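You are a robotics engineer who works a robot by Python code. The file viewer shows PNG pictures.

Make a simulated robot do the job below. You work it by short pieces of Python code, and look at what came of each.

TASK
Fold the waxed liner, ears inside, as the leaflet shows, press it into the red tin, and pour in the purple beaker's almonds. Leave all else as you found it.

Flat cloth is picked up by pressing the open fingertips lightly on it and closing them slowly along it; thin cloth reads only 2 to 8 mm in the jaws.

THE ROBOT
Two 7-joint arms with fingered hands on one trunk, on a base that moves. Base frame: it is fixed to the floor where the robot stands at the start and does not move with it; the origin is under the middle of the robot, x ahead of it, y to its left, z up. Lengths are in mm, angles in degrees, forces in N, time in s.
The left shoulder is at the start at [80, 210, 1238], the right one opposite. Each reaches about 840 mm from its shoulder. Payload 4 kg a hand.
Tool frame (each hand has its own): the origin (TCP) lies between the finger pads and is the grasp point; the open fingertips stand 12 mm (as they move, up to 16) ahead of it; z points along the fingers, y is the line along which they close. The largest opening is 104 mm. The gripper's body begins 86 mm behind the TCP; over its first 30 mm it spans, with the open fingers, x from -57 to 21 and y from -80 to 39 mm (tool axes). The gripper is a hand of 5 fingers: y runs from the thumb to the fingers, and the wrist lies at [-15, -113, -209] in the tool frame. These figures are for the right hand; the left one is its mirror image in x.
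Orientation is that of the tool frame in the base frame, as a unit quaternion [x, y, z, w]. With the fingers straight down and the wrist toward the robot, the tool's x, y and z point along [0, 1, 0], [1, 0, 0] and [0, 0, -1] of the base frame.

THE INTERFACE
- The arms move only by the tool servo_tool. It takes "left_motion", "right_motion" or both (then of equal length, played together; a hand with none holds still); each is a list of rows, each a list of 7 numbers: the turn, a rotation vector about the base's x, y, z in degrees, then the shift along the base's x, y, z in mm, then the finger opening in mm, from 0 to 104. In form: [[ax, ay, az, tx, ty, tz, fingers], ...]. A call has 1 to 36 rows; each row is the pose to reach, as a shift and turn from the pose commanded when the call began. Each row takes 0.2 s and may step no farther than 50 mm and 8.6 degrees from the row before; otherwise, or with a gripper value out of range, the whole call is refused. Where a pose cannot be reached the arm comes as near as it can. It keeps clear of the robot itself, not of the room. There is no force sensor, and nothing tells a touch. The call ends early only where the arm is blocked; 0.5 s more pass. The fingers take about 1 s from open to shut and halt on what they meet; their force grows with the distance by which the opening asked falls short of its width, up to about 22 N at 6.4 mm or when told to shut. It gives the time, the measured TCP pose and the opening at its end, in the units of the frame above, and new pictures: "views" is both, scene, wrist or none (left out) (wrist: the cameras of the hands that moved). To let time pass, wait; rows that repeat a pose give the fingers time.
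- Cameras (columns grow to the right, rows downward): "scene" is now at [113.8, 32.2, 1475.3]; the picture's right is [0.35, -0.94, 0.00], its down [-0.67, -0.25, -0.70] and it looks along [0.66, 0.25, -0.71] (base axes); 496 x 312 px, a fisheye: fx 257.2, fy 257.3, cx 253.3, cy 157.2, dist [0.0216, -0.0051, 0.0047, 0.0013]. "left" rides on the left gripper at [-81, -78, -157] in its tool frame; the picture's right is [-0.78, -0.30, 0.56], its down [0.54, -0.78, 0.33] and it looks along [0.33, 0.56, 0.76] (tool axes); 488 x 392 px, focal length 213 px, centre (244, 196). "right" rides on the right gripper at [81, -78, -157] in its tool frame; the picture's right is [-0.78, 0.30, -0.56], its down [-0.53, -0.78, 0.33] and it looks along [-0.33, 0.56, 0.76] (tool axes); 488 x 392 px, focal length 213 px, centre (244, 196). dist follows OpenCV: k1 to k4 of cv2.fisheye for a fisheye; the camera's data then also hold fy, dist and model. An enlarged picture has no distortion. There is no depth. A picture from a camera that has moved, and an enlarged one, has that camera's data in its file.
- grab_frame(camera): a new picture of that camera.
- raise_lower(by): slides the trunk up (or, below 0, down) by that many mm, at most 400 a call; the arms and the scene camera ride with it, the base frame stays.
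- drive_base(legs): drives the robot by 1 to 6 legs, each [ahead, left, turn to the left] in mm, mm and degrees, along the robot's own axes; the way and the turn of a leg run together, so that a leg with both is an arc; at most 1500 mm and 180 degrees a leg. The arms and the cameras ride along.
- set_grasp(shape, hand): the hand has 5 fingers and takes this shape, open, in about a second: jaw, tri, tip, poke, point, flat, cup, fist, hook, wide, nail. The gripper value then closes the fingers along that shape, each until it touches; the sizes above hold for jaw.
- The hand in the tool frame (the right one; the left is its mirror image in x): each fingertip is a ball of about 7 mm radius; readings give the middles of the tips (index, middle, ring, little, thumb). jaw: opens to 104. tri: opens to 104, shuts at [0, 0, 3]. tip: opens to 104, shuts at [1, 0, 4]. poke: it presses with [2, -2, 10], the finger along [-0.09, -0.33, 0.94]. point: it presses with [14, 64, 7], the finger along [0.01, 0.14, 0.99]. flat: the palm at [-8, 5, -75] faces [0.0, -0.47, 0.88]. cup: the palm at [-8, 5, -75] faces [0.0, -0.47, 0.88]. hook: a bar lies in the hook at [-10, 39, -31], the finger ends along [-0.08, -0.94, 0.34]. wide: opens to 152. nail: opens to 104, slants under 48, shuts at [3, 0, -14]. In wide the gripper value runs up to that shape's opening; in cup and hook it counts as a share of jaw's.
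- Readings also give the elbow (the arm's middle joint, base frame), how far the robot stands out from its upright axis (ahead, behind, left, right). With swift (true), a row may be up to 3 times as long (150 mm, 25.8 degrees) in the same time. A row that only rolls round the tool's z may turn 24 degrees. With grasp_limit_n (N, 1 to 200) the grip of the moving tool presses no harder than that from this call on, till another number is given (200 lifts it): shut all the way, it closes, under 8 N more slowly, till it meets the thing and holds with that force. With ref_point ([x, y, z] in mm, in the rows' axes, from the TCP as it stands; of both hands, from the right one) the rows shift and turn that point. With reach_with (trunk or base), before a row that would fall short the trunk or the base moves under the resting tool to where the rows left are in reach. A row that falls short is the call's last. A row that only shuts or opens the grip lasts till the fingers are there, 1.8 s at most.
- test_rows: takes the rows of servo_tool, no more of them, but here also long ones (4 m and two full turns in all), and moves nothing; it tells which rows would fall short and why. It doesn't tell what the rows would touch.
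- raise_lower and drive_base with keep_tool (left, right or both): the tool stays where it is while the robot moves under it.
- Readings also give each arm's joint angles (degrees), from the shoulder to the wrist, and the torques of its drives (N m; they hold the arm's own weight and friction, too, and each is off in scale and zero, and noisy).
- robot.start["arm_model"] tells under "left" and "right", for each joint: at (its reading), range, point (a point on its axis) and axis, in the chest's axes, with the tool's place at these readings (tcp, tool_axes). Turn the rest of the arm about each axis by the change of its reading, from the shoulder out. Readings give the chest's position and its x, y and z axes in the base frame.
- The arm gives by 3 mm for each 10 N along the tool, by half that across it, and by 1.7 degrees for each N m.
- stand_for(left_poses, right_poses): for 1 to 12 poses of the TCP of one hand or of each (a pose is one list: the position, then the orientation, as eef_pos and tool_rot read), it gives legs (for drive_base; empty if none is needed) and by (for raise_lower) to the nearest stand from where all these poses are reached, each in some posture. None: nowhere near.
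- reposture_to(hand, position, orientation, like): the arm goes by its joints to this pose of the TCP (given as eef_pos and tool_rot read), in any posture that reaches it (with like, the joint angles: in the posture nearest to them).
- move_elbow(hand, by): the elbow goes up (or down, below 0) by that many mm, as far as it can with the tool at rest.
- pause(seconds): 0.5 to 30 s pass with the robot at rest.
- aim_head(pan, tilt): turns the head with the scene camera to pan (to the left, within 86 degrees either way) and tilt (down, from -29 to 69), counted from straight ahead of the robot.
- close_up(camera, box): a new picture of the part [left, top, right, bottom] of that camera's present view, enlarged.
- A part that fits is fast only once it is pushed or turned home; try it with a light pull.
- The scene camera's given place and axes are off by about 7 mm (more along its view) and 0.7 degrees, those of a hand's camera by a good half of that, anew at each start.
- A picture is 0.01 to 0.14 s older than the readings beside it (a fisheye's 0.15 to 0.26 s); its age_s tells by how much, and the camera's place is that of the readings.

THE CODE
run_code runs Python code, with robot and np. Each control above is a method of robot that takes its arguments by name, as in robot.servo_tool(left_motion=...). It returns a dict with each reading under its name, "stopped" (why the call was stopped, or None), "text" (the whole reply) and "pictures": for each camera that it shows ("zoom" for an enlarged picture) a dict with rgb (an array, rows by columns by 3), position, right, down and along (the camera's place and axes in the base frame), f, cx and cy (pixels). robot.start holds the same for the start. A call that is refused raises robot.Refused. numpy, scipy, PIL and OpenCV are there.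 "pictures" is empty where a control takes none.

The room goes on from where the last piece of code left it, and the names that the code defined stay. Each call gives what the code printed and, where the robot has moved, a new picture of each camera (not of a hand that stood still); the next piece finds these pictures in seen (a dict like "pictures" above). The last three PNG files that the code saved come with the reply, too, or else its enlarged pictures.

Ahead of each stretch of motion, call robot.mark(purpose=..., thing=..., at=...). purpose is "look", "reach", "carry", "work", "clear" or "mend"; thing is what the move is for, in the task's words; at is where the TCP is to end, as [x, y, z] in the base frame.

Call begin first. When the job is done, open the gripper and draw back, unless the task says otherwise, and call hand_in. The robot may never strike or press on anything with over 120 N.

Request:
begin()

```text
The code runs in /workdir/runs/start0.
time_s: 0.0
left_eef_pos: [327.4, 403.2, 980.0]
left_tool_rot: [0.706, 0.708, -0.001, 0.001]
left_opening: 103.7
left_shape: jaw
left_fingertips: [[-5.9, 58.3, 2.3], [11.0, 59.2, 3.6], [28.1, 59.7, -0.1], [43.7, 56.9, -18.4], [0.4, -59.5, 2.3]]
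left_joint angles: [51.8, 17.5, 6.4, 123.2, 32.3, -115.2, -37.6]
left_joint torques: [0.32, 5.12, -0.32, 4.15, 0.65, 0.74, -0.03]
left_elbow: [125.8, 264.0, 944.8]
right_eef_pos: [424.8, 57.2, 999.8]
right_tool_rot: [0.707, 0.707, -0.001, 0.0]
right_opening: 103.5
right_shape: jaw
right_fingertips: [[6.1, 58.4, 3.3], [-11.0, 58.9, 4.3], [-28.2, 58.7, 0.5], [-42.7, 56.5, -19.7], [-0.1, -59.2, 2.1]]
right_joint angles: [-44.7, 33.6, -3.8, 103.3, -26.1, -108.5, 33.6]
right_joint torques: [1.38, 15.06, 0.04, 5.97, -0.47, 0.56, 0.1]
right_elbow: [191.0, -105.9, 978.5]
trunk travel left (down, up): [-613.0, 227.0]
robot x, y, heading: [0.1, 1.6, -0.0]
stands out: [500.0, 270.0, 468.0, 300.0]
chest position: [2.0, 1.7, 1237.4]
chest axes: [[1.0, 0.0, -0.0018], [0.0, 1.0, -0.0012], [0.0018, 0.0012, 1.0]]
head pan, tilt: [20.5, 45.4]
at 0 s; pictures: scene, right, left
```

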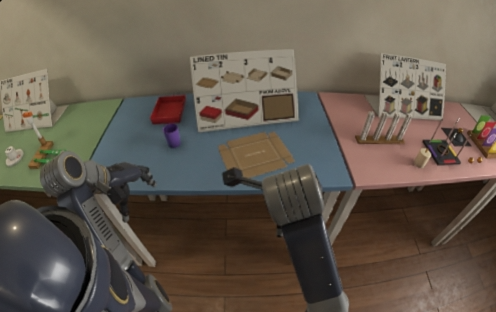

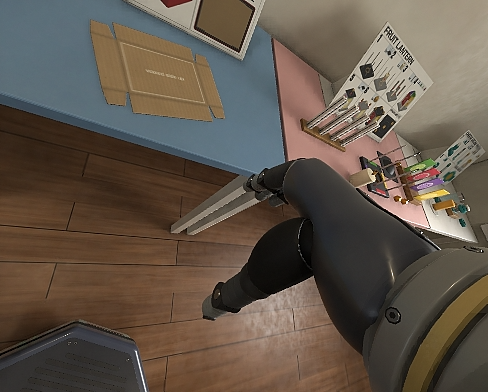

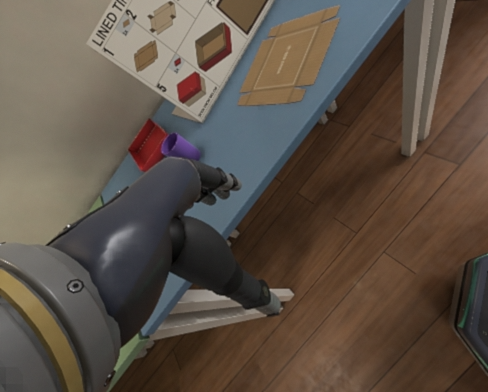

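```python
from PIL import Image
import cv2, json
def save(p, name):
    Image.fromarray(p['rgb']).save(name)
r=robot.close_up(camera='scene', box=[185,42,305,137]); z1=r['pictures']['zoom']; save(z1,'a.png'); print(z1['rgb'].shape, {k:v for k,v in z1.items() if k!='rgb'})
r=robot.close_up(camera='scene', box=[210,120,305,190]); z2=r['pictures']['zoom']; save(z2,'b.png')
r=robot.close_up(camera='scene', box=[130,85,220,160]); z3=r['pictures']['zoom']; save(z3,'c.png')
print(robot.start.keys()); print(robot.start['arm_model'])
print({k:v for k,v in robot.start['pictures']['scene'].items() if k!='rgb'})
```

```text
(496, 496, 3) {'position': array([ 113.8,   32.2, 1475.3]), 'right': array([ 3.508e-01, -9.365e-01,  5.000e-04]), 'down': array([-0.668 , -0.2506, -0.7007]), 'along': array([ 0.6563,  0.2454, -0.7135]), 'f': 976.7, 'cx': 283.4, 'cy': 525.4, 'age_s': 0.207}
dict_keys(['stopped', 'text', 'time_s', 'left_eef_pos', 'left_tool_rot', 'left_opening', 'left_shape', 'left_fingertips', 'left_joint angles', 'left_joint torques', 'left_elbow', 'right_eef_pos', 'right_tool_rot', 'right_opening', 'right_shape', 'right_fingertips', 'right_joint angles', 'right_joint torques', 'right_elbow', 'trunk travel left (down, up)', 'robot x, y, heading', 'stands out', 'chest position', 'chest axes', 'head pan, tilt', 'pictures', 'arm_model'])
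{'left': {'at': [51.82, 17.49, 6.35, 123.2, 32.29, -115.22, -37.56], 'range': [[-107.0, 107.0], [-66.0, 124.0], [-147.0, 147.0], [2.0, 147.0], [-164.0, 164.0], [-115.0, 115.0], [-172.0, 172.0]], 'point': [[77.7, 208.4, 70.5], [77.8, 208.5, 0.5], [94.7, 229.9, -85.3], [124.1, 263.5, -291.5], [145.7, 303.4, -204.6], [209.8, 415.7, -46.8], [252.1, 415.8, -102.6]], 'axis': [[-0.0018, -0.0012, 1.0], [0.7861, -0.6182, 0.0006], [-0.1875, -0.2374, 0.9531], [0.8464, -0.5315, 0.0341], [-0.3145, -0.5504, -0.7734], [0.4859, -0.7932, 0.3669], [-0.6037, -0.0011, 0.7972]], 'slides': [False, False, False, False, False, False, False], 'tcp': [323.8, 401.0, -255.8], 'tool_axes': [[0.0, 1.0, 0.0014], [1.0, 0.0, 0.0024], [0.0024, 0.0014, -1.0]]}, 'right': {'at': [-44.67, 33.62, -3.77, 103.35, -26.08, -108.54, 33.55], 'range': [[-107.0, 107.0], [-66.0, 124.0], [-147.0, 147.0], [2.0, 147.0], [-164.0, 164.0], [-115.0, 115.0], [-172.0, 172.0]], 'point': [[77.7, -211.6, 70.0], [77.8, -211.5, 0.0], [113.4, -176.4, -74.9], [185.5, -107.0, -260.6], [217.3, -67.3, -176.8], [306.7, 39.4, -27.6], [348.9, 39.5, -83.4]], 'axis': [[0.0018, 0.0012, -1.0], [0.703, -0.7112, 0.0004], [0.3952, 0.3902, -0.8316], [0.7403, -0.6712, 0.0369], [0.4379, 0.5231, 0.7312], [0.4408, -0.8338, 0.3325], [0.6037, 0.0012, -0.7972]], 'slides': [False, False, False, False, False, False, False], 'tcp': [420.6, 54.7, -236.5], 'tool_axes': [[-0.0001, 1.0, 0.0014], [1.0, 0.0001, 0.0024], [0.0024, 0.0014, -1.0]]}}
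{'position': array([ 113.8,   32.2, 1475.3]), 'right': array([ 3.508e-01, -9.365e-01,  5.000e-04]), 'down': array([-0.668 , -0.2506, -0.7007]), 'along': array([ 0.6563,  0.2454, -0.7135]), 'f': 257.2, 'cx': 253.3, 'cy': 157.2, 'fy': 257.3, 'dist': array([ 0.0216, -0.0051,  0.0047,  0.0013]), 'model': 'fisheye', 'age_s': 0.207}
at 0 s; pictures: a.png, b.png, c.png
```

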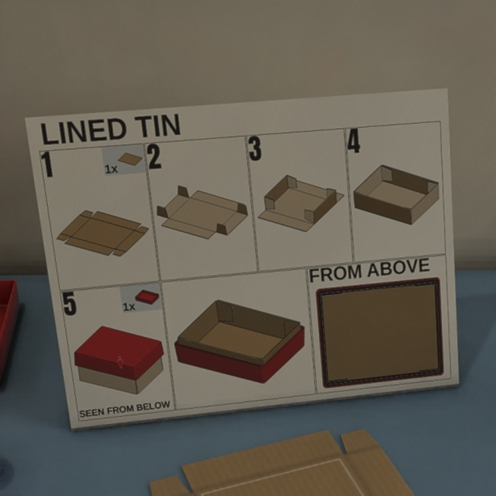

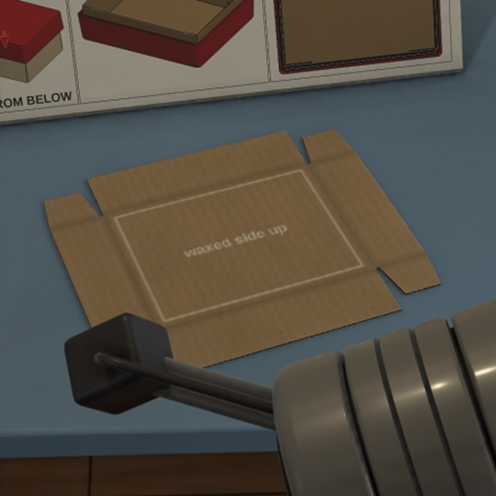

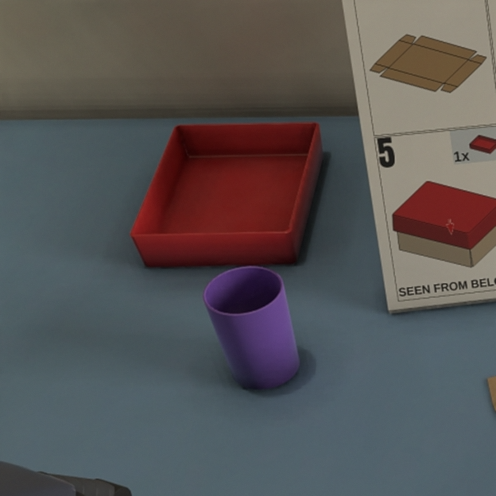

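```python
r=robot.close_up(camera='scene', box=[192,62,247,100]); save(r['pictures']['zoom'],'a.png')
r=robot.close_up(camera='scene', box=[240,55,298,95]); save(r['pictures']['zoom'],'b.png')
r=robot.close_up(camera='scene', box=[194,92,262,134]); save(r['pictures']['zoom'],'c.png')
```

```text
at 0 s; pictures: a.png, b.png, c.png
```

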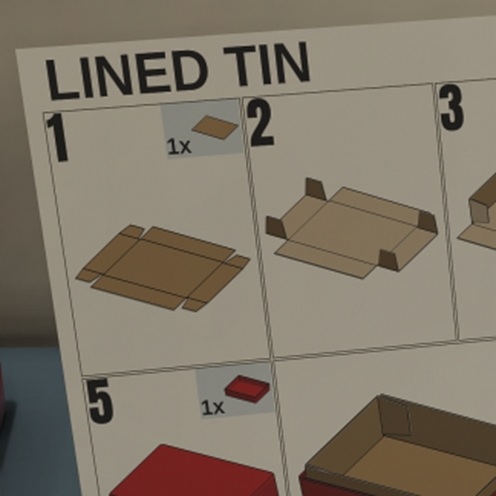

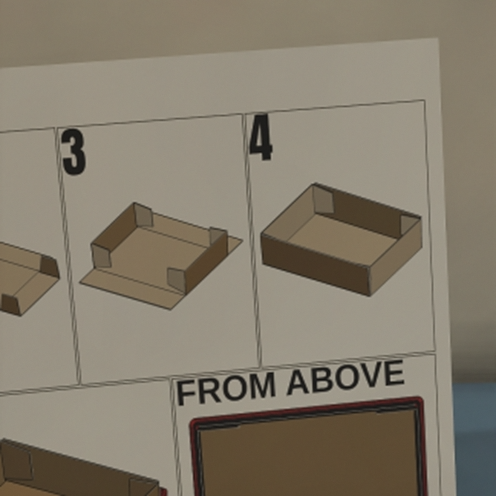

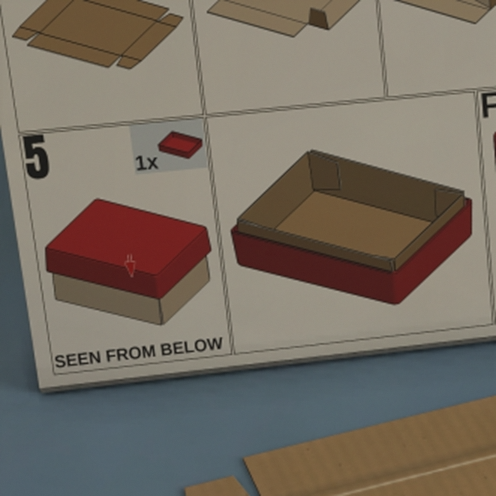

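```python
r=robot.close_up(camera='right', box=[80,0,235,140]); zr=r['pictures']['zoom']; save(zr,'a.png')
r=robot.close_up(camera='left', box=[225,0,350,120]); zl=r['pictures']['zoom']; save(zl,'b.png')
r=robot.close_up(camera='left', box=[115,105,215,185]); zl2=r['pictures']['zoom']; save(zl2,'c.png')
for z in (zr,zl,zl2,z2,z3): print(z['rgb'].shape,{k:v for k,v in z.items() if k!='rgb'})
```

```text
(392, 488, 3) {'position': array([ 346.7,  137.4, 1156.2]), 'right': array([ 0.2957, -0.7759,  0.5574]), 'down': array([-0.7776, -0.5344, -0.3314]), 'along': array([ 0.5548, -0.3354, -0.7613]), 'f': 595.7, 'cx': 486.2, 'cy': 548.8, 'age_s': 0.068}
(392, 488, 3) {'position': array([ 249.4,  322.1, 1137.2]), 'right': array([-0.2964, -0.7767, -0.5558]), 'down': array([-0.7781,  0.5339, -0.331 ]), 'along': array([ 0.5538,  0.3343, -0.7626]), 'f': 695.0, 'cx': 101.9, 'cy': 640.3, 'age_s': 0.073}
(392, 488, 3) {'position': array([ 249.4,  322.1, 1137.2]), 'right': array([-0.2964, -0.7767, -0.5558]), 'down': array([-0.7781,  0.5339, -0.331 ]), 'along': array([ 0.5538,  0.3343, -0.7626]), 'f': 1038.3, 'cx': 629.5, 'cy': 444.9, 'age_s': 0.073}
(496, 496, 3) {'position': array([ 113.8,   32.2, 1475.3]), 'right': array([ 3.508e-01, -9.365e-01,  5.000e-04]), 'down': array([-0.668 , -0.2506, -0.7007]), 'along': array([ 0.6563,  0.2454, -0.7135]), 'f': 1319.9, 'cx': 225.2, 'cy': 259.6, 'age_s': 0.207}
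(496, 496, 3) {'position': array([ 113.8,   32.2, 1475.3]), 'right': array([ 3.508e-01, -9.365e-01,  5.000e-04]), 'down': array([-0.668 , -0.2506, -0.7007]), 'along': array([ 0.6563,  0.2454, -0.7135]), 'f': 1235.1, 'cx': 656.4, 'cy': 432.6, 'age_s': 0.207}
at 0 s; pictures: a.png, b.png, c.png
```

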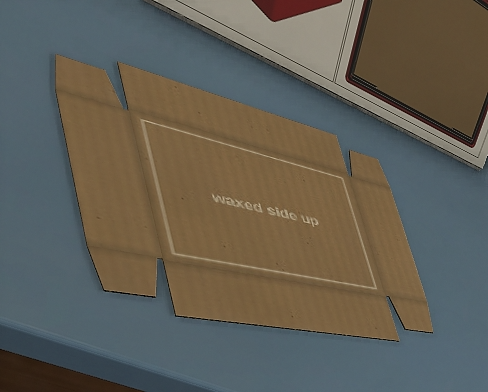

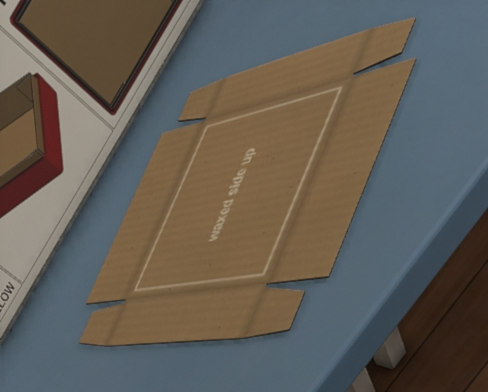

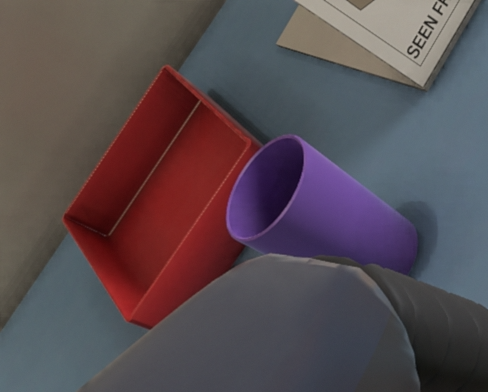

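```python
def ray(p,u,v):
    if p.get('model')=='fisheye':
        K=np.array([[p['f'],0,p['cx']],[0,p['fy'],p['cy']],[0,0,1]])
        x,y=cv2.fisheye.undistortPoints(np.array([[[u,v]]],float),K,np.array(p['dist'],float))[0,0]
    else:
        x=(u-p['cx'])/p['f']; y=(v-p['cy'])/p['f']
    d=np.array(p['along'])+x*np.array(p['right'])+y*np.array(p['down'])
    return np.array(p['position'],float), d/np.linalg.norm(d)
def tri(*obs):
    A=np.zeros((3,3));b=np.zeros(3);R=[]
    for p,u,v in obs:
        o,d=ray(p,u,v);M=np.eye(3)-np.outer(d,d);A+=M;b+=M@o;R.append((o,M))
    X=np.linalg.solve(A,b)
    return X,[round(float(np.linalg.norm(M@(X-o))),1) for o,M in R]
def onz(p,u,v,z):
    o,d=ray(p,u,v);return o+d*(z-o[2])/d[2]
def proj(p,X):
    X=np.array(X,float)-p['position']
    c=np.array([X@p['right'],X@p['down'],X@p['along']])
    if p.get('model')=='fisheye':
        K=np.array([[p['f'],0,p['cx']],[0,p['fy'],p['cy']],[0,0,1]])
        return cv2.fisheye.distortPoints(np.array([[c[:2]/c[2]]]),K,np.array(p['dist'],float))[0,0]
    return np.array([p['cx']+p['f']*c[0]/c[2],p['cy']+p['f']*c[1]/c[2]])
np.set_printoptions(precision=1,suppress=True)
pts={'pr_farL':[(z2,115,217),(zr,142,120),(zl,136,290)],
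'pr_farR':[(z2,302,170),(zr,344,177),(zl,207,126)],
'pr_nearR':[(z2,363,265),(zr,377,289),(zl,341,87)],
'pr_nearL':[(z2,164,320),(zr,173,254),(zl,265,274)],
'far_L':[(z2,87,178),(zr,118,61),(zl,86,303)],
'far_R':[(z2,288,131),(zr,337,135),(zl,162,133)],
'near_R':[(z2,401,310),(zr,399,340),(zl,416,58)],
'near_L':[(zr,176,316),(zl,330,276)],
'earFL_out':[(z2,44,201),(zr,56,54),(zl,80,342)],
'earFL_in':[(z2,83,193),(zr,105,70),(zl,91,313)],
'earFR_in':[(z2,303,137),(zr,351,150),(zl,179,120)],
'earFR_out':[(z2,337,130),(zr,379,158),(zl,190,92)],
'earNR_out':[(z2,440,285),(zr,433,332),(zl,415,18)],
'earNR_in':[(z2,404,293),(zr,405,329),(zl,402,52)],
'earNL_in':[(zr,155,296),(zl,304,291)],
'earNL_out':[(zr,104,290),(zl,290,329)],
}
for k,o in pts.items(): print(k,*tri(*o), '| hands only', *tri(*o[-2:]))
print('tin')
for o in [[(z3,319,124),(zl2,167,66)],[(z3,176,126),(zl2,64,218)],[(z3,133,235),(zl2,129,321)],[(z3,294,232),(zl2,253,141)],[(z3,244,290),(zl2,265,187)]]:
    print(*tri(*o))
```

```text
pr_farL [720.8 337.8 823.8] [6.6, 4.0, 2.6] | hands only [722.7 335.7 820.1] [0.4, 0.4]
pr_farR [815.6 229.9 824.9] [5.3, 4.0, 1.7] | hands only [823.5 227.6 818.4] [0.3, 0.3]
pr_nearR [735.  160.1 826. ] [5.4, 4.7, 1.5] | hands only [743.  156.6 818.1] [1.0, 1.0]
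pr_nearL [639.5 267.  826.4] [6.6, 4.6, 2.3] | hands only [643.2 264.9 820.2] [0.5, 0.5]
far_L [752.6 374.3 823. ] [6.5, 3.7, 2.8] | hands only [753.3 371.9 820.3] [0.4, 0.4]
far_R [856.3 255.2 823.2] [4.6, 3.4, 1.3] | hands only [860.9 253.5 819.1] [0.6, 0.6]
near_R [703.6 125.6 827. ] [4.5, 4.0, 1.6] | hands only [711.3 121.6 819.1] [0.7, 0.7]
near_L [605.1 239.3 819. ] [0.6, 0.6] | hands only [605.1 239.3 819. ] [0.6, 0.6]
earFL_out [718.8 392.4 823.6] [6.6, 3.7, 3.0] | hands only [719.4 390.  821. ] [0.2, 0.2]
earFL_in [740.7 374.  820.1] [4.5, 3.0, 1.5] | hands only [740.6 372.3 818.6] [0.9, 0.9]
earFR_in [851.2 240.6 824.6] [5.8, 4.2, 1.9] | hands only [858.6 238.3 818.5] [0.4, 0.4]
earFR_out [870.6 220.7 823.8] [4.1, 3.4, 1.0] | hands only [877.8 218.8 818.6] [0.5, 0.5]
earNR_out [735.4 107.1 826.9] [4.2, 4.1, 1.4] | hands only [744.6 102.7 818.6] [0.8, 0.8]
earNR_in [717.5 126.9 827.6] [5.6, 4.7, 1.9] | hands only [726.1 122.4 818.7] [0.8, 0.8]
earNL_in [608.5 254.8 819.3] [0.8, 0.8] | hands only [608.5 254.8 819.3] [0.8, 0.8]
earNL_out [590.2 274.1 819.4] [0.6, 0.6] | hands only [590.2 274.1 819.4] [0.6, 0.6]
tin
[947.6 675.  855.7] [4.1, 4.1]
[901.2 798.6 853.9] [4.8, 4.8]
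[753.2 737.7 848.3] [4.0, 4.0]
[797.4 608.4 853.5] [3.8, 3.8]
[673.4 561.8 898.2] [4.3, 4.3]
at 0 s; pictures: none, as the robot has not moved
```

```python
from scipy.spatial.transform import Rotation as Rot
from scipy.optimize import least_squares
P={k:tri(*o[-2:])[0] for k,o in pts.items()}
def corr(p,x):
    q=dict(p);R=Rot.from_rotvec(np.radians(x[3:])).as_matrix()
    q['position']=np.array(p['position'])+x[:3]
    for k in('right','down','along'): q[k]=R@np.array(p[k])
    return q
tinobs=[[(z3,319,124),(zl2,167,66)],[(z3,176,126),(zl2,64,218)],[(z3,133,235),(zl2,129,321)],[(z3,294,232),(zl2,253,141)],[(z3,244,290),(zl2,265,187)]]
def res(x):
    r=[]
    for k,o in pts.items():
        if len(o)==3: r+=list((proj(corr(z2,x),P[k])-o[0][1:])/1.5)
    for a,b in tinobs:
        X,_=tri((corr(z3,x),a[1],a[2]),b); r+=list((proj(corr(z3,x),X)-a[1:])/2)
    return np.r_[r,x[:3]/5,x[3:]/0.5]
s=least_squares(res,np.zeros(6)); xs=s.x; print(np.round(xs,2), np.round(s.fun,1))
T=[]
for a,b in tinobs:
    X,e=tri((corr(z3,xs),a[1],a[2]),b); print(X,e);T.append(X)
print([np.linalg.norm(T[i]-T[(i+1)%4]) for i in range(4)])
c=np.mean([P[k] for k in('pr_farL','pr_farR','pr_nearR','pr_nearL')],0)
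u=(P['pr_farR']-P['pr_farL'])+(P['pr_nearR']-P['pr_nearL']);u[2]=0;u/=np.linalg.norm(u);v=np.array([-u[1],u[0],0])
print(c,u*100,v*100,np.degrees(np.arctan2(u[1],u[0])))
for k in P: print(k, np.round([(P[k]-c)@u,(P[k]-c)@v],1))
for nm,(a,b) in dict(slitFL=(127,109),slitFR=(352,177),slitNR=(388,296),slitNL=(160,258),edgeL1=(56,90),edgeL2=(88,245),edgeR1=(391,186),edgeR2=(425,293)).items():
    X=onz(zr,a,b,819.3);print(nm,np.round([(X-c)@u,(X-c)@v],1))
sc=corr(robot.start['pictures']['scene'],xs)
for nm,(a,b) in dict(tFR=(353,188),tFL=(82,190),tBL=(124,97),tBR=(318,92),mid=(200,191)).items(): print(nm,onz(sc,a,b,818))
z1c=corr(z1,xs)
for nm,(a,b) in dict(lfL=(72,431),lfR=(459,388)).items(): print(nm,onz(z1c,a,b,818))
print('beaker base', onz(corr(z3,xs),268,368,818))
```

```text
[-6.3 -5.3 -0.6 -0.5 -0.2  0.1] [ 0.5  0.6  0.6 -0.6  0.4  0.6  0.3  1.1  0.4  0.5 -1.1 -0.5 -0.5 -0.1
  0.8  0.1 -2.  -1.3  0.8  0.2 -0.8 -1.2 -0.1 -0.5  0.6  1.2  0.   0.
  0.6  0.3  0.   0.  -0.3 -0.2 -0.  -0.  -1.3 -1.1 -0.1 -1.  -0.5  0.3]
[939.5 667.6 856.7] [0.0, 0.0]
[883.7 782.2 859.9] [1.0, 1.0]
[734.9 718.7 857.3] [0.0, 0.0]
[790.7 601.5 854.2] [0.6, 0.6]
[666.  554.2 899.6] [0.1, 0.1]
[np.float64(127.49018883725061), np.float64(161.81760840552147), np.float64(129.84510532988202), np.float64(162.8565210263683)]
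[733.1 246.2 819.2] [ 68.  -73.3   0. ] [73.3 68.   0. ] -47.17264400602386
pr_farL [-72.7  53.2]
pr_farR [75.1 53.7]
pr_nearR [ 72.5 -53.7]
pr_nearL [-74.8 -53.2]
far_L [-78.5 100.3]
far_R [81.6 98.7]
near_R [  76.6 -100.7]
near_L [-81.9 -98.6]
earFL_out [-114.7   87.7]
earFL_in [-87.4  91.2]
earFR_in [91.2 86.7]
earFR_out [118.5  87.5]
earNR_out [113.1 -89.1]
earNR_in [ 86.1 -89.3]
earNL_in [-91.  -85.6]
earNL_out [-117.6  -85.9]
slitFL [-80.3  59.6]
slitFR [82.1 54.6]
slitNR [ 79.1 -61.3]
slitNL [-83.  -57.7]
edgeL1 [-119.    58.7]
edgeL2 [-120.7  -56.2]
edgeR1 [120.1  56.7]
edgeR2 [117.4 -52.6]
tFR [ 699.6 -116.9  818. ]
tFL [332.7 768.4 818. ]
tBL [ 882.7 1040.2  818. ]
tBR [1265.6  106.4  818. ]
mid [509.2 354.4 818. ]
lfL [762.8 501.5 818. ]
lfR [981.6 143.4 818. ]
beaker base [670.  556.6 818. ]
at 0 s; pictures: none, as the robot has not moved
```

```python
r=robot.close_up(camera='right', box=[95,75,155,123]); zr2=r['pictures']['zoom']; save(zr2,'a.png')
r=robot.close_up(camera='scene', box=[40,140,170,240]); save(r['pictures']['zoom'],'b.png')
r=robot.close_up(camera='right', box=[180,140,420,340]); save(r['pictures']['zoom'],'c.png')
r0=robot.start['pictures']['right']; l0=robot.start['pictures']['left']
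for p,u_,v_ in [(r0,0,94),(r0,100,130),(r0,170,150),(r0,250,166),(l0,400,8),(l0,330,105),(l0,262,180),(l0,160,305)]:
    print(onz(p,u_,v_,818))
```

```text
[507.  358.2 818. ]
[541.3 253.4 818. ]
[584.1 156.5 818. ]
[672.3   1.  818. ]
[621.8  65.  818. ]
[538.8 243.6 818. ]
[488.3 415.  818. ]
[371.3 731.6 818. ]
at 0 s; pictures: a.png, b.png, c.png
```

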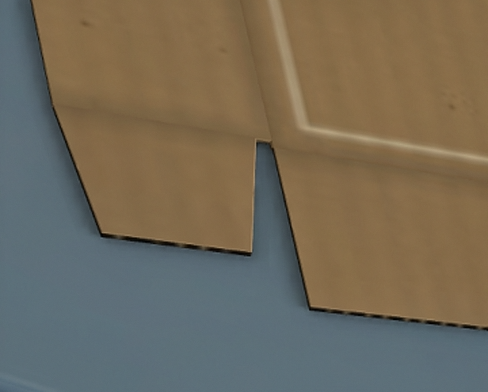

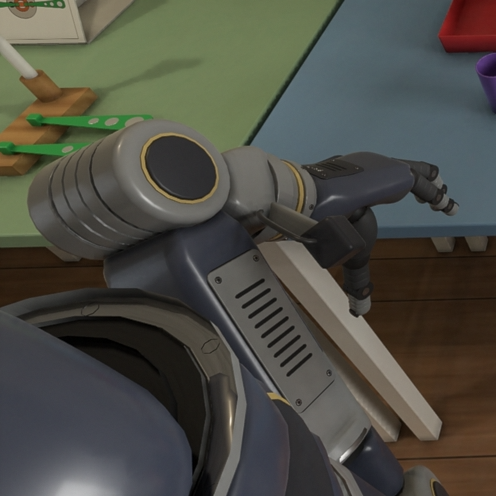

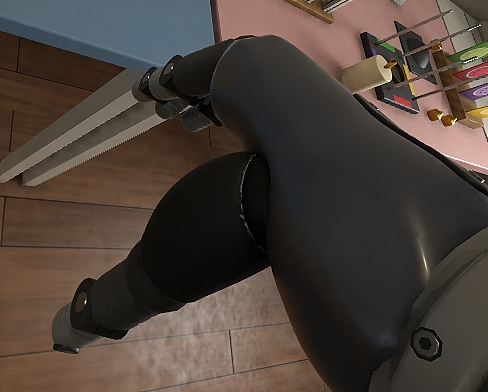

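```python
r=robot.close_up(camera='right', box=[0,70,130,175]); e1=r['pictures']['zoom']; save(e1,'a.png')
r=robot.close_up(camera='right', box=[160,110,300,222]); e2=r['pictures']['zoom']; save(e2,'b.png')
r=robot.close_up(camera='left', box=[290,0,430,150]); e3=r['pictures']['zoom']; save(e3,'c.png')
AM=robot.start['arm_model']
def fk(side,q,full=False):
    m=AM[side];R=np.eye(3);t=np.zeros(3);J=[]
    for i in range(7):
        a=np.array(m['axis'][i]);a/=np.linalg.norm(a);p=np.array(m['point'][i])
        J.append(R@p+t)
        Ri=Rot.from_rotvec(a*np.radians(q[i]-m['at'][i])).as_matrix()
        t=R@(p-Ri@p)+t;R=R@Ri
    pos=R@np.array(m['tcp'])+t; Rt=R@np.array(m['tool_axes']).T
    return (pos,Rt,J) if full else (pos,Rt)
def ik(side,pos,Rt,q0=None,w=0.02):
    m=AM[side];rg=np.array(m['range']);q0=np.clip(np.array(m['at'] if q0 is None else q0,float),rg[:,0]+1,rg[:,1]-1)
    def f(q):
        p,R=fk(side,q)
        return np.r_[p-pos,np.degrees(Rot.from_matrix(R@Rt.T).as_rotvec())*3,(q-q0)*w]
    s=least_squares(f,q0,bounds=(rg[:,0],rg[:,1]))
    return s.x,np.linalg.norm(s.fun[:3]),np.linalg.norm(s.fun[3:6])/3
def Rz(a): return Rot.from_euler('z',a,degrees=True).as_matrix()
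def Ry(a): return Rot.from_euler('y',a,degrees=True).as_matrix()
def Rx(a): return Rot.from_euler('x',a,degrees=True).as_matrix()
RD=np.array([[0,1,0],[1,0,0],[0,0,-1]],float).T
def ori(yaw,pitch=90,roll=0): # pitch 90: fingers straight down; 0: straight ahead
    return Rz(yaw)@Ry(pitch-90)@RD@Rz(roll)
print(ori(0,45)*10)
for X in (480,540,600):
  for Y in (0,-80):
    print('X,Y',X,Y)
    for rng in (range(0,-151,-30),range(30,121,30)):
      q=None
      for yaw in rng:
        q,e,a=ik('left',np.array([X,Y,835-1237.]),ori(yaw),q)
        print('  ',yaw,np.round(q),round(e),round(a))
```

```text
[[ 0.   7.1  7.1]
 [10.   0.   0. ]
 [ 0.   7.1 -7.1]]
X,Y 480 0
   0 [ -9.  18. -31.  90. -15. -77.  41.] 0 0
   -30 [  1.  17. -31.  91.   8. -68.   1.] 0 0
   -60 [  6.  23. -30.  84.  33. -73. -36.] 0 0
   -90 [  6.  33. -30.  70.  50. -84. -66.] 0 0
   -120 [  0.  45. -32.  51.  59. -95. -93.] 0 0
   -150 [  -8.   57.  -36.   31.   61. -104. -122.] 0 0
   30 [-19.  26. -30.  80. -23. -94.  75.] 0 0
   60 [ -29.   36.  -23.   64.  -23. -108.  101.] 0 0
   90 [ -36.   47.   -8.   45.  -23. -115.  125.] 0 0
   120 [ -38.   59.   12.   24.  -28. -115.  150.] 0 0
X,Y 480 -80
   0 [-23.  28. -30.  78. -15. -79.  53.] 0 0
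   -30 [-12.  25. -32.  82.   4. -67.  16.] 0 0
   -60 [ -6.  29. -32.  77.  30. -67. -24.] 0 0
   -90 [ -6.  38. -30.  63.  50. -76. -59.] 0 0
   -120 [-12.  51. -30.  42.  60. -88. -90.] 0 0
   -150 [ -24.   68.  -31.    8.   61.  -95. -125.] 0 0
   30 [-32.  36. -28.  65. -21. -95.  84.] 0 0
   60 [ -41.   48.  -20.   45.  -19. -105.  110.] 0 0
   90 [ -45.   64.  -12.   14.  -14. -105.  137.] 0 0
   120 [ -41.   71.   -5.    2.   -7. -104.  161.] 9 4
X,Y 540 0
   0 [-12.  27. -25.  77. -11. -72.  38.] 0 0
   -30 [ -3.  27. -26.  78.  13. -65.  -1.] 0 0
   -60 [  1.  33. -25.  69.  37. -70. -40.] 0 0
   -90 [ -0.  44. -24.  51.  52. -81. -73.] 0 0
   -120 [  -7.   59.  -25.   24.   57.  -91. -105.] 0 0
   -150 [ -16.   71.  -28.    2.   54.  -96. -136.] 8 4
   30 [-20.  34. -26.  67. -21. -88.  72.] 0 0
   60 [ -29.   45.  -20.   49.  -22. -100.  100.] 0 0
   90 [ -34.   61.  -12.   20.  -18. -103.  127.] 0 0
   120 [ -32.   71.   -5.    2.  -12. -102.  152.] 9 4
X,Y 540 -80
   0 [-24.  36. -25.  65. -13. -73.  49.] 0 0
   -30 [-14.  34. -27.  69.   8. -63.  11.] 0 0
   -60 [-10.  38. -26.  61.  34. -64. -31.] 0 0
   -90 [-11.  49. -23.  43.  51. -74. -68.] 0 0
   -120 [ -20.   70.  -19.    2.   56.  -81. -108.] 0 0
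   -150 [ -23.   72.  -23.    2.   52.  -89. -130.] 17 8
   30 [-32.  45. -25.  51. -19. -87.  81.] 0 0
   60 [-40.  59. -20.  24. -18. -94. 109.] 0 0
   90 [-42.  71. -14.   2. -13. -94. 134.] 11 5
   120 [-38.  72.  -7.   2.  -6. -98. 158.] 24 11
X,Y 600 0
   0 [-14.  37. -20.  63.  -9. -66.  35.] 0 0
   -30 [ -6.  37. -21.  62.  16. -60.  -6.] 0 0
   -60 [ -4.  44. -18.  50.  39. -66. -47.] 0 0
   -90 [ -7.  59. -15.  24.  50. -76. -84.] 0 0
   -120 [ -11.   71.  -15.    2.   50.  -82. -116.] 12 5
   -150 [ -14.   72.  -21.    2.   46.  -89. -138.] 27 12
   30 [-21.  44. -23.  51. -19. -80.  71.] 0 0
   60 [-29.  58. -19.  26. -20. -89. 100.] 0 0
   90 [-32.  71. -14.   2. -16. -89. 127.] 11 5
   120 [-29.  72.  -8.   2. -11. -94. 149.] 26 12
X,Y 600 -80
   0 [-25.  45. -21.  49. -11. -65.  46.] 0 0
   -30 [-17.  43. -22.  52.  12. -57.   5.] 0 0
   -60 [-14.  49. -18.  41.  37. -59. -40.] 0 0
   -90 [-18.  68.  -9.   6.  48. -66. -85.] 0 0
   -120 [ -19.   71.  -11.    2.   47.  -75. -110.] 19 9
   -150 [ -21.   73.  -15.    2.   43.  -83. -133.] 35 16
   30 [-32.  55. -25.  32. -16. -76.  81.] 0 0
   60 [-39.  71. -23.   2. -14. -79. 109.] 8 3
   90 [-38.  72. -18.   2. -11. -86. 131.] 27 12
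   120 [-35.  73. -11.   2.  -5. -90. 155.] 40 18
at 0 s; pictures: a.png, b.png, c.png
```

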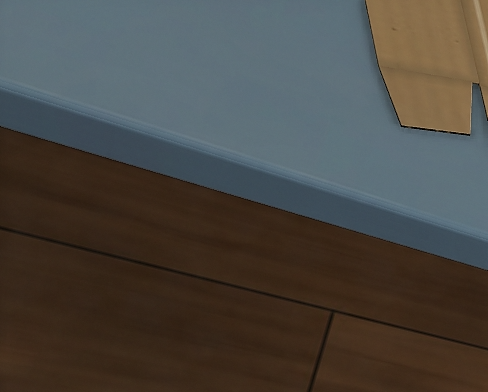

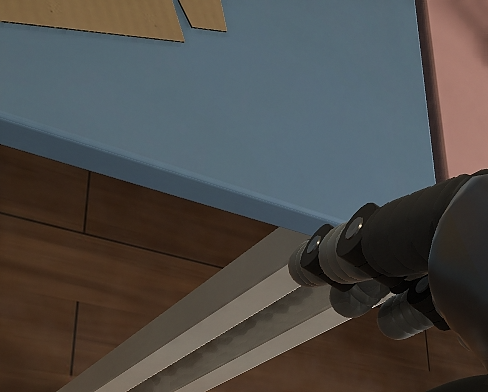

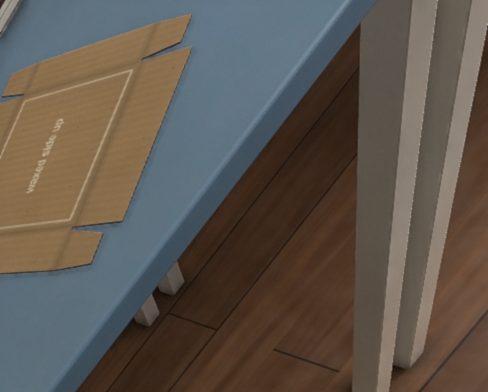

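```python
E=np.array([onz(e1,0,85,817),onz(e1,245,161,817),onz(e1,487,238,817),onz(e2,0,115,817),onz(e2,330,224,817),onz(e3,352,0,817),onz(e3,190,205,817),onz(e3,48,391,817)])
print(E)
for idx in ([0,1,2,3,4],[5,6,7],list(range(8))):
    k=np.polyfit(E[idx,1],E[idx,0],1); ang=np.degrees(np.arctan(-k[0])); print(ang,k[1]*np.cos(np.radians(ang)))
TH=ang; n=Rz(TH)[:,0]
print(E@n)
RT=Rz(TH)
print('liner',RT.T@c,'tin',RT.T@np.mean(T,0),'beaker',RT.T@np.array([668,555,818]),'leaflet',RT.T@np.array([762.8,501.5,818]),RT.T@np.array([981.6,143.4,818]))
print('leaflet top', [tri((z1c,25,118),(l0,86,42))])
tipR=np.array([14,63,0.])
for Xe in (400,450,500):
  for (yaw,pitch) in ((0,35),(20,35),(35,35),(20,45)):
    for Y in (-110,100):
      R=ori(yaw,pitch); pos=np.array([Xe-30,Y,805-1237.])-R@tipR
      q,e,a=ik('right',pos,R,[-10,10,0,90,0,0,0])
      p_,R_,J=fk('right',q,True)
      print(Xe,yaw,pitch,Y,np.round(q),round(e),round(a),'elbow',np.round(J[3]),'wrist',np.round(J[5]))
```

```text
[[508.9 360.  817. ]
 [534.8 298.8 817. ]
 [566.9 220.3 817. ]
 [585.6 176.9 817. ]
 [662.  -17.4 817. ]
 [637.   52.3 817. ]
 [578.2 202.8 817. ]
 [516.9 349.5 817. ]]
22.054052973146685 607.8329934994265
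21.99560877337386 610.8333459451352
22.04811187876365 608.9493751297173
[606.9 607.9 608.2 609.2 607.1 610.1 612.  610.3]
liner [771.9 -47.  819.2] tin [993.8 314.8 865.5] beaker [827.5 263.7 818. ] leaflet [895.3 178.5 818. ] [ 963.6 -235.6  818. ]
leaflet top [(array([ 878.3,  570.5, 1086.3]), [1.8, 1.8])]
400 0 35 -110 [  6. -34. -16.  72.   8.  54. -14.] 0 0 elbow [-103. -197. -240.] wrist [  97. -139. -457.]
400 0 35 100 [ 56. -39. -56.  46.  -7.  67. -29.] 0 0 elbow [ -47.  -57. -226.] wrist [  97.   71. -456.]
400 20 35 -110 [-21. -32.   7.  73.  -6.  51.   8.] 0 0 elbow [ -86. -273. -245.] wrist [ 124. -230. -457.]
400 20 35 100 [ 20. -23. -50.  61.   9.  49. -24.] 0 0 elbow [ -50. -180. -270.] wrist [ 124.  -21. -457.]
400 35 35 -110 [-43. -31.  26.  69. -16.  55.  23.] 0 0 elbow [ -52. -321. -248.] wrist [ 163. -290. -456.]
400 35 35 100 [-16. -16. -23.  66.   4.  42. -10.] 0 0 elbow [ -18. -246. -283.] wrist [ 163.  -80. -457.]
400 20 45 -110 [-24. -38.   7.  86.  -5.  34.   8.] 0 0 elbow [-106. -290. -225.] wrist [ 124. -231. -409.]
400 20 45 100 [ 21. -32. -45.  74.   4.  32. -25.] 0 0 elbow [ -86. -163. -247.] wrist [ 124.  -21. -409.]
450 0 35 -110 [  7. -26. -17.  70.  11.  49. -15.] 0 0 elbow [ -72. -199. -260.] wrist [ 147. -139. -457.]
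450 0 35 100 [-72.  10.  -6.  44.  82.  81. -54.] 0 0 elbow [  91. -179. -299.] wrist [ 147.   71. -457.]
450 20 35 -110 [-24. -25.  12.  71. -10.  47.  12.] 0 0 elbow [ -55. -265. -264.] wrist [ 174. -230. -456.]
450 20 35 100 [-17.  -6. -38.  58.  47.  52. -40.] 0 0 elbow [  39. -237. -297.] wrist [ 174.  -21. -457.]
450 35 35 -110 [-49. -24.  36.  66. -23.  53.  30.] 0 0 elbow [ -20. -306. -268.] wrist [ 213. -290. -456.]
450 35 35 100 [-20.  -9. -18.  62.   4.  39.  -6.] 0 0 elbow [  18. -240. -293.] wrist [ 213.  -80. -457.]
450 20 45 -110 [-28. -31.  13.  84.  -7.  29.  13.] 0 0 elbow [ -74. -288. -248.] wrist [ 174. -230. -409.]
450 20 45 100 [ 28. -25. -52.  72.   7.  27. -25.] 0 0 elbow [ -52. -158. -266.] wrist [ 174.  -21. -409.]
500 0 35 -110 [  5. -19. -18.  67.  17.  45. -18.] 0 0 elbow [ -35. -207. -279.] wrist [ 197. -139. -457.]
500 0 35 100 [-70.  14.   5.  40.  72.  72. -51.] 0 0 elbow [  94. -161. -296.] wrist [ 197.   71. -457.]
500 20 35 -110 [-24. -17.  17.  67. -17.  44.  18.] 0 0 elbow [ -20. -249. -282.] wrist [ 224. -230. -456.]
500 20 35 100 [-33.   1. -20.  54.  47.  48. -37.] 0 0 elbow [  69. -225. -300.] wrist [ 224.  -21. -457.]
500 35 35 -110 [-18.  -8.  32.  60. -58.  61.  46.] 0 0 elbow [  20. -219. -295.] wrist [ 263. -290. -456.]
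500 35 35 100 [-22.  -2. -13.  56.  -1.  37.   0.] 0 0 elbow [  53. -226. -299.] wrist [ 263.  -80. -456.]
500 20 45 -110 [-35. -23.  21.  80. -13.  25.  19.] 0 0 elbow [ -37. -283. -269.] wrist [ 224. -230. -409.]
500 20 45 100 [-18.  -5. -31.  68.  61.  33. -55.] 0 0 elbow [  43. -233. -298.] wrist [ 224.  -21. -409.]
at 0 s; pictures: none, as the robot has not moved
```

```python
XE=609.0; ZT=818.0
def t2b(p): return RT@(np.array(p,float)+[XE,0,0])
def b2t(p): return RT.T@np.array(p,float)-[XE,0,0]
cmd={}; last={}
def upd(r):
    last.update({k:v for k,v in r.items() if k!='pictures'}); return r
def meas(h):
    return b2t(last[h+'_eef_pos']), RT.T@Rot.from_quat(last[h+'_tool_rot']).as_matrix()
def sync(h,op=None):
    p,R=meas(h); cmd[h]=[p,R,op if op is not None else (cmd[h][2] if h in cmd else 104.)]
def tips(h):
    p,R=meas(h); return np.array([p+R@np.array(t) for t in last[h+'_fingertips']])
def slerp(R0,R1,s): return Rot.from_rotvec(Rot.from_matrix(R1@R0.T).as_rotvec()*s).as_matrix()@R0
def seg(a,b,n=None,mm=45,deg=8,ease=False):
    d=np.linalg.norm(np.array(b[0])-a[0]); an=np.degrees(Rot.from_matrix(b[1]@a[1].T).magnitude())
    if n is None: n=max(1,int(np.ceil(max(d/mm,an/deg)*(1.25 if ease else 1))))
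    out=[]
    for i in range(1,n+1):
        s=i/n
        if ease: s=0.6*s+0.4*(1-np.cos(np.pi*s))/2
        out.append([np.array(a[0])+(np.array(b[0],float)-a[0])*s,slerp(a[1],b[1],s),a[2]+(b[2]-a[2])*s])
    return out
def torows(h,poses):
    p0,R0,_=cmd[h]
    return [[float(x) for x in np.r_[np.degrees(RT@Rot.from_matrix(R@R0.T).as_rotvec()),RT@(np.array(p)-p0),o]] for p,R,o in poses]
def report(hs=('left','right')):
    for h in hs:
        p,R=meas(h); e=np.degrees(Rot.from_matrix(R@cmd[h][1].T).as_rotvec())
        print(h,'pos',p,'err',p-cmd[h][0],'rot err',e,'open',last[h+'_opening'],'q',last[h+'_joint angles'],'tau',last[h+'_joint torques'])
        print('   tips',tips(h).round(1).tolist())
def go(left=None,right=None,views='none',quiet=False,**kw):
    L={'left':left,'right':right};L={h:list(v) for h,v in L.items() if v}
    n=max(len(v) for v in L.values())
    for v in L.values(): v+= [v[-1]]*(n-len(v))
    for i in range(0,n,36):
        a={h+'_motion':torows(h,v[i:i+36]) for h,v in L.items()}
        if views!='none': a['views']=views
        r=upd(robot.servo_tool(**a,**kw))
        for h,v in L.items():
            e=v[i:i+36][-1]; cmd[h]=[np.array(e[0],float),e[1],e[2]]
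        if r['stopped']: print('STOPPED',r['stopped'],r['text']); break
    if not quiet: print('t',r['time_s']); report(L.keys())
    return r
def test(left=None,right=None):
    a={h+'_motion':torows(h,v) for h,v in (('left',left),('right',right)) if v}
    r=robot.test_rows(**a); print(r['text']); return r
robot.mark(purpose='reach',thing='waxed liner',at=[733,246,835])
r=upd(robot.drive_base(legs=[[150,-40,22.05]])); print(r['text'])
r=upd(robot.aim_head(pan=3,tilt=56))
r=upd(robot.set_grasp(shape='point',hand='right')); print(r['text'])
sync('left');sync('right')
print(b2t([*r['robot x, y, heading'][:2],0])); report()
```

```text
time_s: 2.2
left_eef_pos: [305.8, 485.7, 979.7]
left_tool_rot: [0.559, 0.829, -0.002, 0.0]
left_opening: 103.7
left_shape: jaw
left_fingertips: [[-5.9, 58.3, 2.3], [11.0, 59.2, 3.6], [28.1, 59.7, -0.1], [43.7, 56.9, -18.4], [0.4, -59.5, 2.3]]
left_joint angles: [51.8, 17.5, 6.4, 123.2, 32.3, -115.3, -37.6]
left_joint torques: [0.73, 4.55, -0.12, 4.39, 0.7, 0.71, -0.05]
left_elbow: [169.3, 283.5, 946.5]
right_eef_pos: [526.2, 201.5, 1000.4]
right_tool_rot: [0.559, 0.829, -0.001, 0.001]
right_opening: 103.5
right_shape: jaw
right_fingertips: [[6.1, 58.4, 3.3], [-11.0, 58.9, 4.3], [-28.2, 58.7, 0.5], [-42.7, 56.5, -19.7], [-0.1, -59.2, 2.1]]
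right_joint angles: [-44.6, 33.7, -3.8, 103.2, -26.1, -108.6, 33.5]
right_joint torques: [0.92, 14.64, -0.13, 6.51, -0.54, 0.55, 0.14]
right_elbow: [367.1, -37.4, 978.1]
trunk travel left (down, up): [-613.0, 227.0]
robot x, y, heading: [158.0, -10.5, 22.0]
stands out: [501.0, 270.0, 468.0, 300.0]
chest position: [155.6, -9.1, 1238.2]
chest axes: [[0.9266, 0.3761, -0.0017], [-0.3761, 0.9266, -0.0012], [0.0011, 0.0018, 1.0]]
head pan, tilt: [20.5, 45.4]
time_s: 5.0
left_eef_pos: [305.8, 485.6, 979.6]
left_tool_rot: [0.559, 0.829, -0.002, 0.0]
left_opening: 103.7
left_shape: jaw
left_fingertips: [[-5.9, 58.3, 2.3], [11.0, 59.2, 3.6], [28.1, 59.7, -0.1], [43.7, 56.9, -18.4], [0.4, -59.5, 2.3]]
left_joint angles: [51.8, 17.5, 6.4, 123.2, 32.3, -115.3, -37.6]
left_joint torques: [0.31, 5.19, -0.38, 4.16, 0.63, 0.75, -0.01]
left_elbow: [169.3, 283.5, 946.5]
right_eef_pos: [526.2, 201.5, 1000.2]
right_tool_rot: [0.559, 0.829, -0.001, 0.001]
right_opening: 0.0
right_shape: point
right_fingertips: [[14.1, 63.9, -0.4], [-9.6, -6.6, -55.9], [-25.2, -11.0, -55.9], [-37.9, -11.3, -60.5], [18.3, 33.7, -27.5]]
right_joint angles: [-44.7, 33.7, -3.8, 103.2, -26.1, -108.6, 33.5]
right_joint torques: [1.63, 15.36, 0.23, 6.1, -0.47, 0.59, 0.12]
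right_elbow: [368.3, -38.8, 979.8]
trunk travel left (down, up): [-613.0, 227.0]
robot x, y, heading: [158.0, -10.6, 22.0]
stands out: [498.0, 270.0, 468.0, 300.0]
chest position: [155.6, -9.1, 1238.2]
chest axes: [[0.9265, 0.3762, -0.0017], [-0.3762, 0.9265, -0.0012], [0.0011, 0.0018, 1.0]]
head pan, tilt: [3.0, 56.1]
[-466.5  -69.1    0. ]
left pos [-143.3  335.3  979.6] err [0. 0. 0.] rot err [0. 0. 0.] open 103.7 q [51.8, 17.5, 6.4, 123.2, 32.3, -115.3, -37.6] tau [0.31, 5.19, -0.38, 4.16, 0.63, 0.75, -0.01]
   tips [[-85.0, 329.4, 977.1], [-84.1, 346.3, 975.8], [-83.6, 363.4, 979.4], [-86.3, 379.0, 997.7], [-202.8, 335.7, 977.5]]
right pos [ -45.6  -10.8 1000.2] err [0. 0. 0.] rot err [0. 0. 0.] open 0.0 q [-44.7, 33.7, -3.8, 103.2, -26.1, -108.6, 33.5] tau [1.63, 15.36, 0.23, 6.1, -0.47, 0.59, 0.12]
   tips [[18.3, 3.3, 1000.5], [-52.2, -20.2, 1056.1], [-56.6, -35.8, 1056.2], [-56.9, -48.5, 1060.8], [-11.9, 7.6, 1027.6]]
at 5 s; pictures: scene, right, left
```

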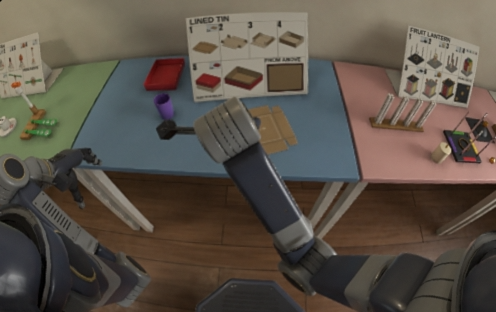

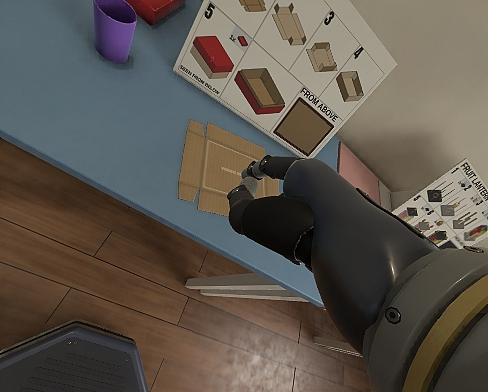

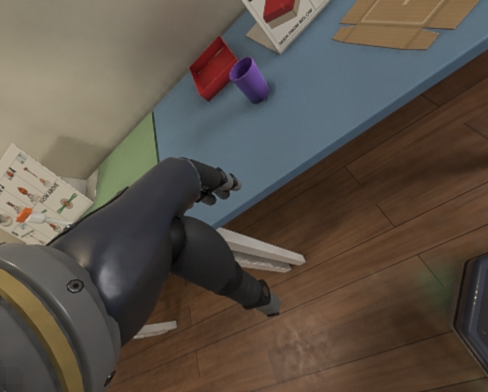

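```python
A_,B_,W_=80.,59.7,39.7
def liner_lines(cx,cy,ang,z=ZT+1.3,ears=(0,0,0,0),ends=(0,0),longs=(0,0)):
    # local u along the long axis; ends: (+u,-u); longs:(+v,-v); ears:(+u+v,+u-v,-u+v,-u-v)
    L=[]
    L.append([(A_,B_,0),(-A_,B_,0),(-A_,-B_,0),(A_,-B_,0),(A_,B_,0)])
    L.append([(74,53.6,0),(-74,53.6,0),(-74,-53.6,0),(74,-53.6,0),(74,53.6,0)])
    for s,a in zip((1,-1),longs):
        ca,sa=np.cos(np.radians(a)),np.sin(np.radians(a))
        L.append([(A_,s*B_,0),(A_,s*(B_+W_*ca),W_*sa),(-A_,s*(B_+W_*ca),W_*sa),(-A_,s*B_,0)])
    for i,(s,a) in enumerate(zip((1,-1),ends)):
        ca,sa=np.cos(np.radians(a)),np.sin(np.radians(a))
        f=lambda r,v,h:(s*(A_+r*ca-h*sa),v,r*sa+h*ca)
        L.append([f(0,57.5,0),f(W_,57.5,0),f(W_,-57.5,0),f(0,-57.5,0)])
        for j,t in enumerate((1,-1)):
            e=np.radians(ears[2*i+j]);g=lambda r,l:f(r,t*(57.5+l*np.cos(e)),l*np.sin(e))
            L.append([g(2.5,0),g(8.9,30.4),g(36,30.4),g(W_,0)])
    return [np.array([Rz(ang)@np.array(p)+[cx,cy,z] for p in l]) for l in L]
def overlay(p,lines,name,scale=2,col=(0,255,0)):
    im=cv2.resize(p['rgb'],None,fx=scale,fy=scale,interpolation=cv2.INTER_CUBIC)
    for l in lines:
        q=np.array([(proj(p,t2b(x))+0.5)*scale-0.5 for x in l])
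        cv2.polylines(im,[np.round(q*8).astype(np.int32)],False,col,1,cv2.LINE_AA,3)
    Image.fromarray(im).save(name)
def zoom_at(cam,pt,rad):
    p=robot.grab_frame(camera=cam)['pictures'][cam]
    u,v=proj(p,t2b(pt)); d=np.linalg.norm(t2b(pt)-p['position']); H,W=p['rgb'].shape[:2]
    pts_=np.array([proj(p,t2b(np.array(pt)+rad*np.array(o))) for o in ((1,0,0),(-1,0,0),(0,1,0),(0,-1,0),(0,0,.4),(0,0,-.2))])
    x0,y0=pts_.min(0);x1,y1=pts_.max(0)
    box=[int(max(0,x0)),int(max(0,y0)),int(min(W,x1+1)),int(min(H,y1+1))]
    return robot.close_up(camera=cam,box=box)['pictures']['zoom']
lc=b2t(c); la=-47.17-TH; print(lc,la)
za=zoom_at('right',lc,150); overlay(za,liner_lines(lc[0],lc[1],la),'a.png')
zb=zoom_at('left',lc,150); overlay(zb,liner_lines(lc[0],lc[1],la),'b.png')
zc=zoom_at('left',b2t([800,650,850]),170); save(zc,'c.png')
tipR=np.array([14.1,63.9,-0.4])
def rp(tip,R): return [np.array(tip,float)-R@tipR,R,0.]
test(left=[[np.array([lc[0],lc[1],870]),ori(la),90],[np.array([lc[0],lc[1],833]),ori(la),90],[np.array([45,lc[1],833]),ori(-90),90],[np.array([45,lc[1],833]),ori(0),90],[np.array([30,lc[1],833]),ori(90),90]])
test(right=[rp([-70,-200,850],ori(20,38)),rp([-30,-150,805],ori(20,38)),rp([-30,55,805],ori(20,38)),rp([0,55,845],ori(20,38))])
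```

```text
[162.9 -47.  819.2] -69.21811187876365
left hand would fall short: row 4, 5 (row 4: the arm would meet the other arm; short by 0.0 mm and 80.0 degrees; another posture of the arm reaches the last pose; with reach_with the robot looks for a place from which the rows are in reach)
left fingertips at the last pose, as now bent (base frame): [[593.0, 251.0, 831.0], [577.0, 246.0, 830.0], [561.0, 240.0, 834.0], [548.0, 232.0, 853.0], [631.0, 140.0, 832.0]]
every row is in reach
right fingertips at the last pose, as now bent (base frame): [[543.0, 278.0, 845.0], [495.0, 202.0, 823.0], [503.0, 189.0, 820.0], [509.0, 177.0, 823.0], [511.0, 254.0, 837.0]]
at 5 s; pictures: scene, a.png, b.png, c.png
```

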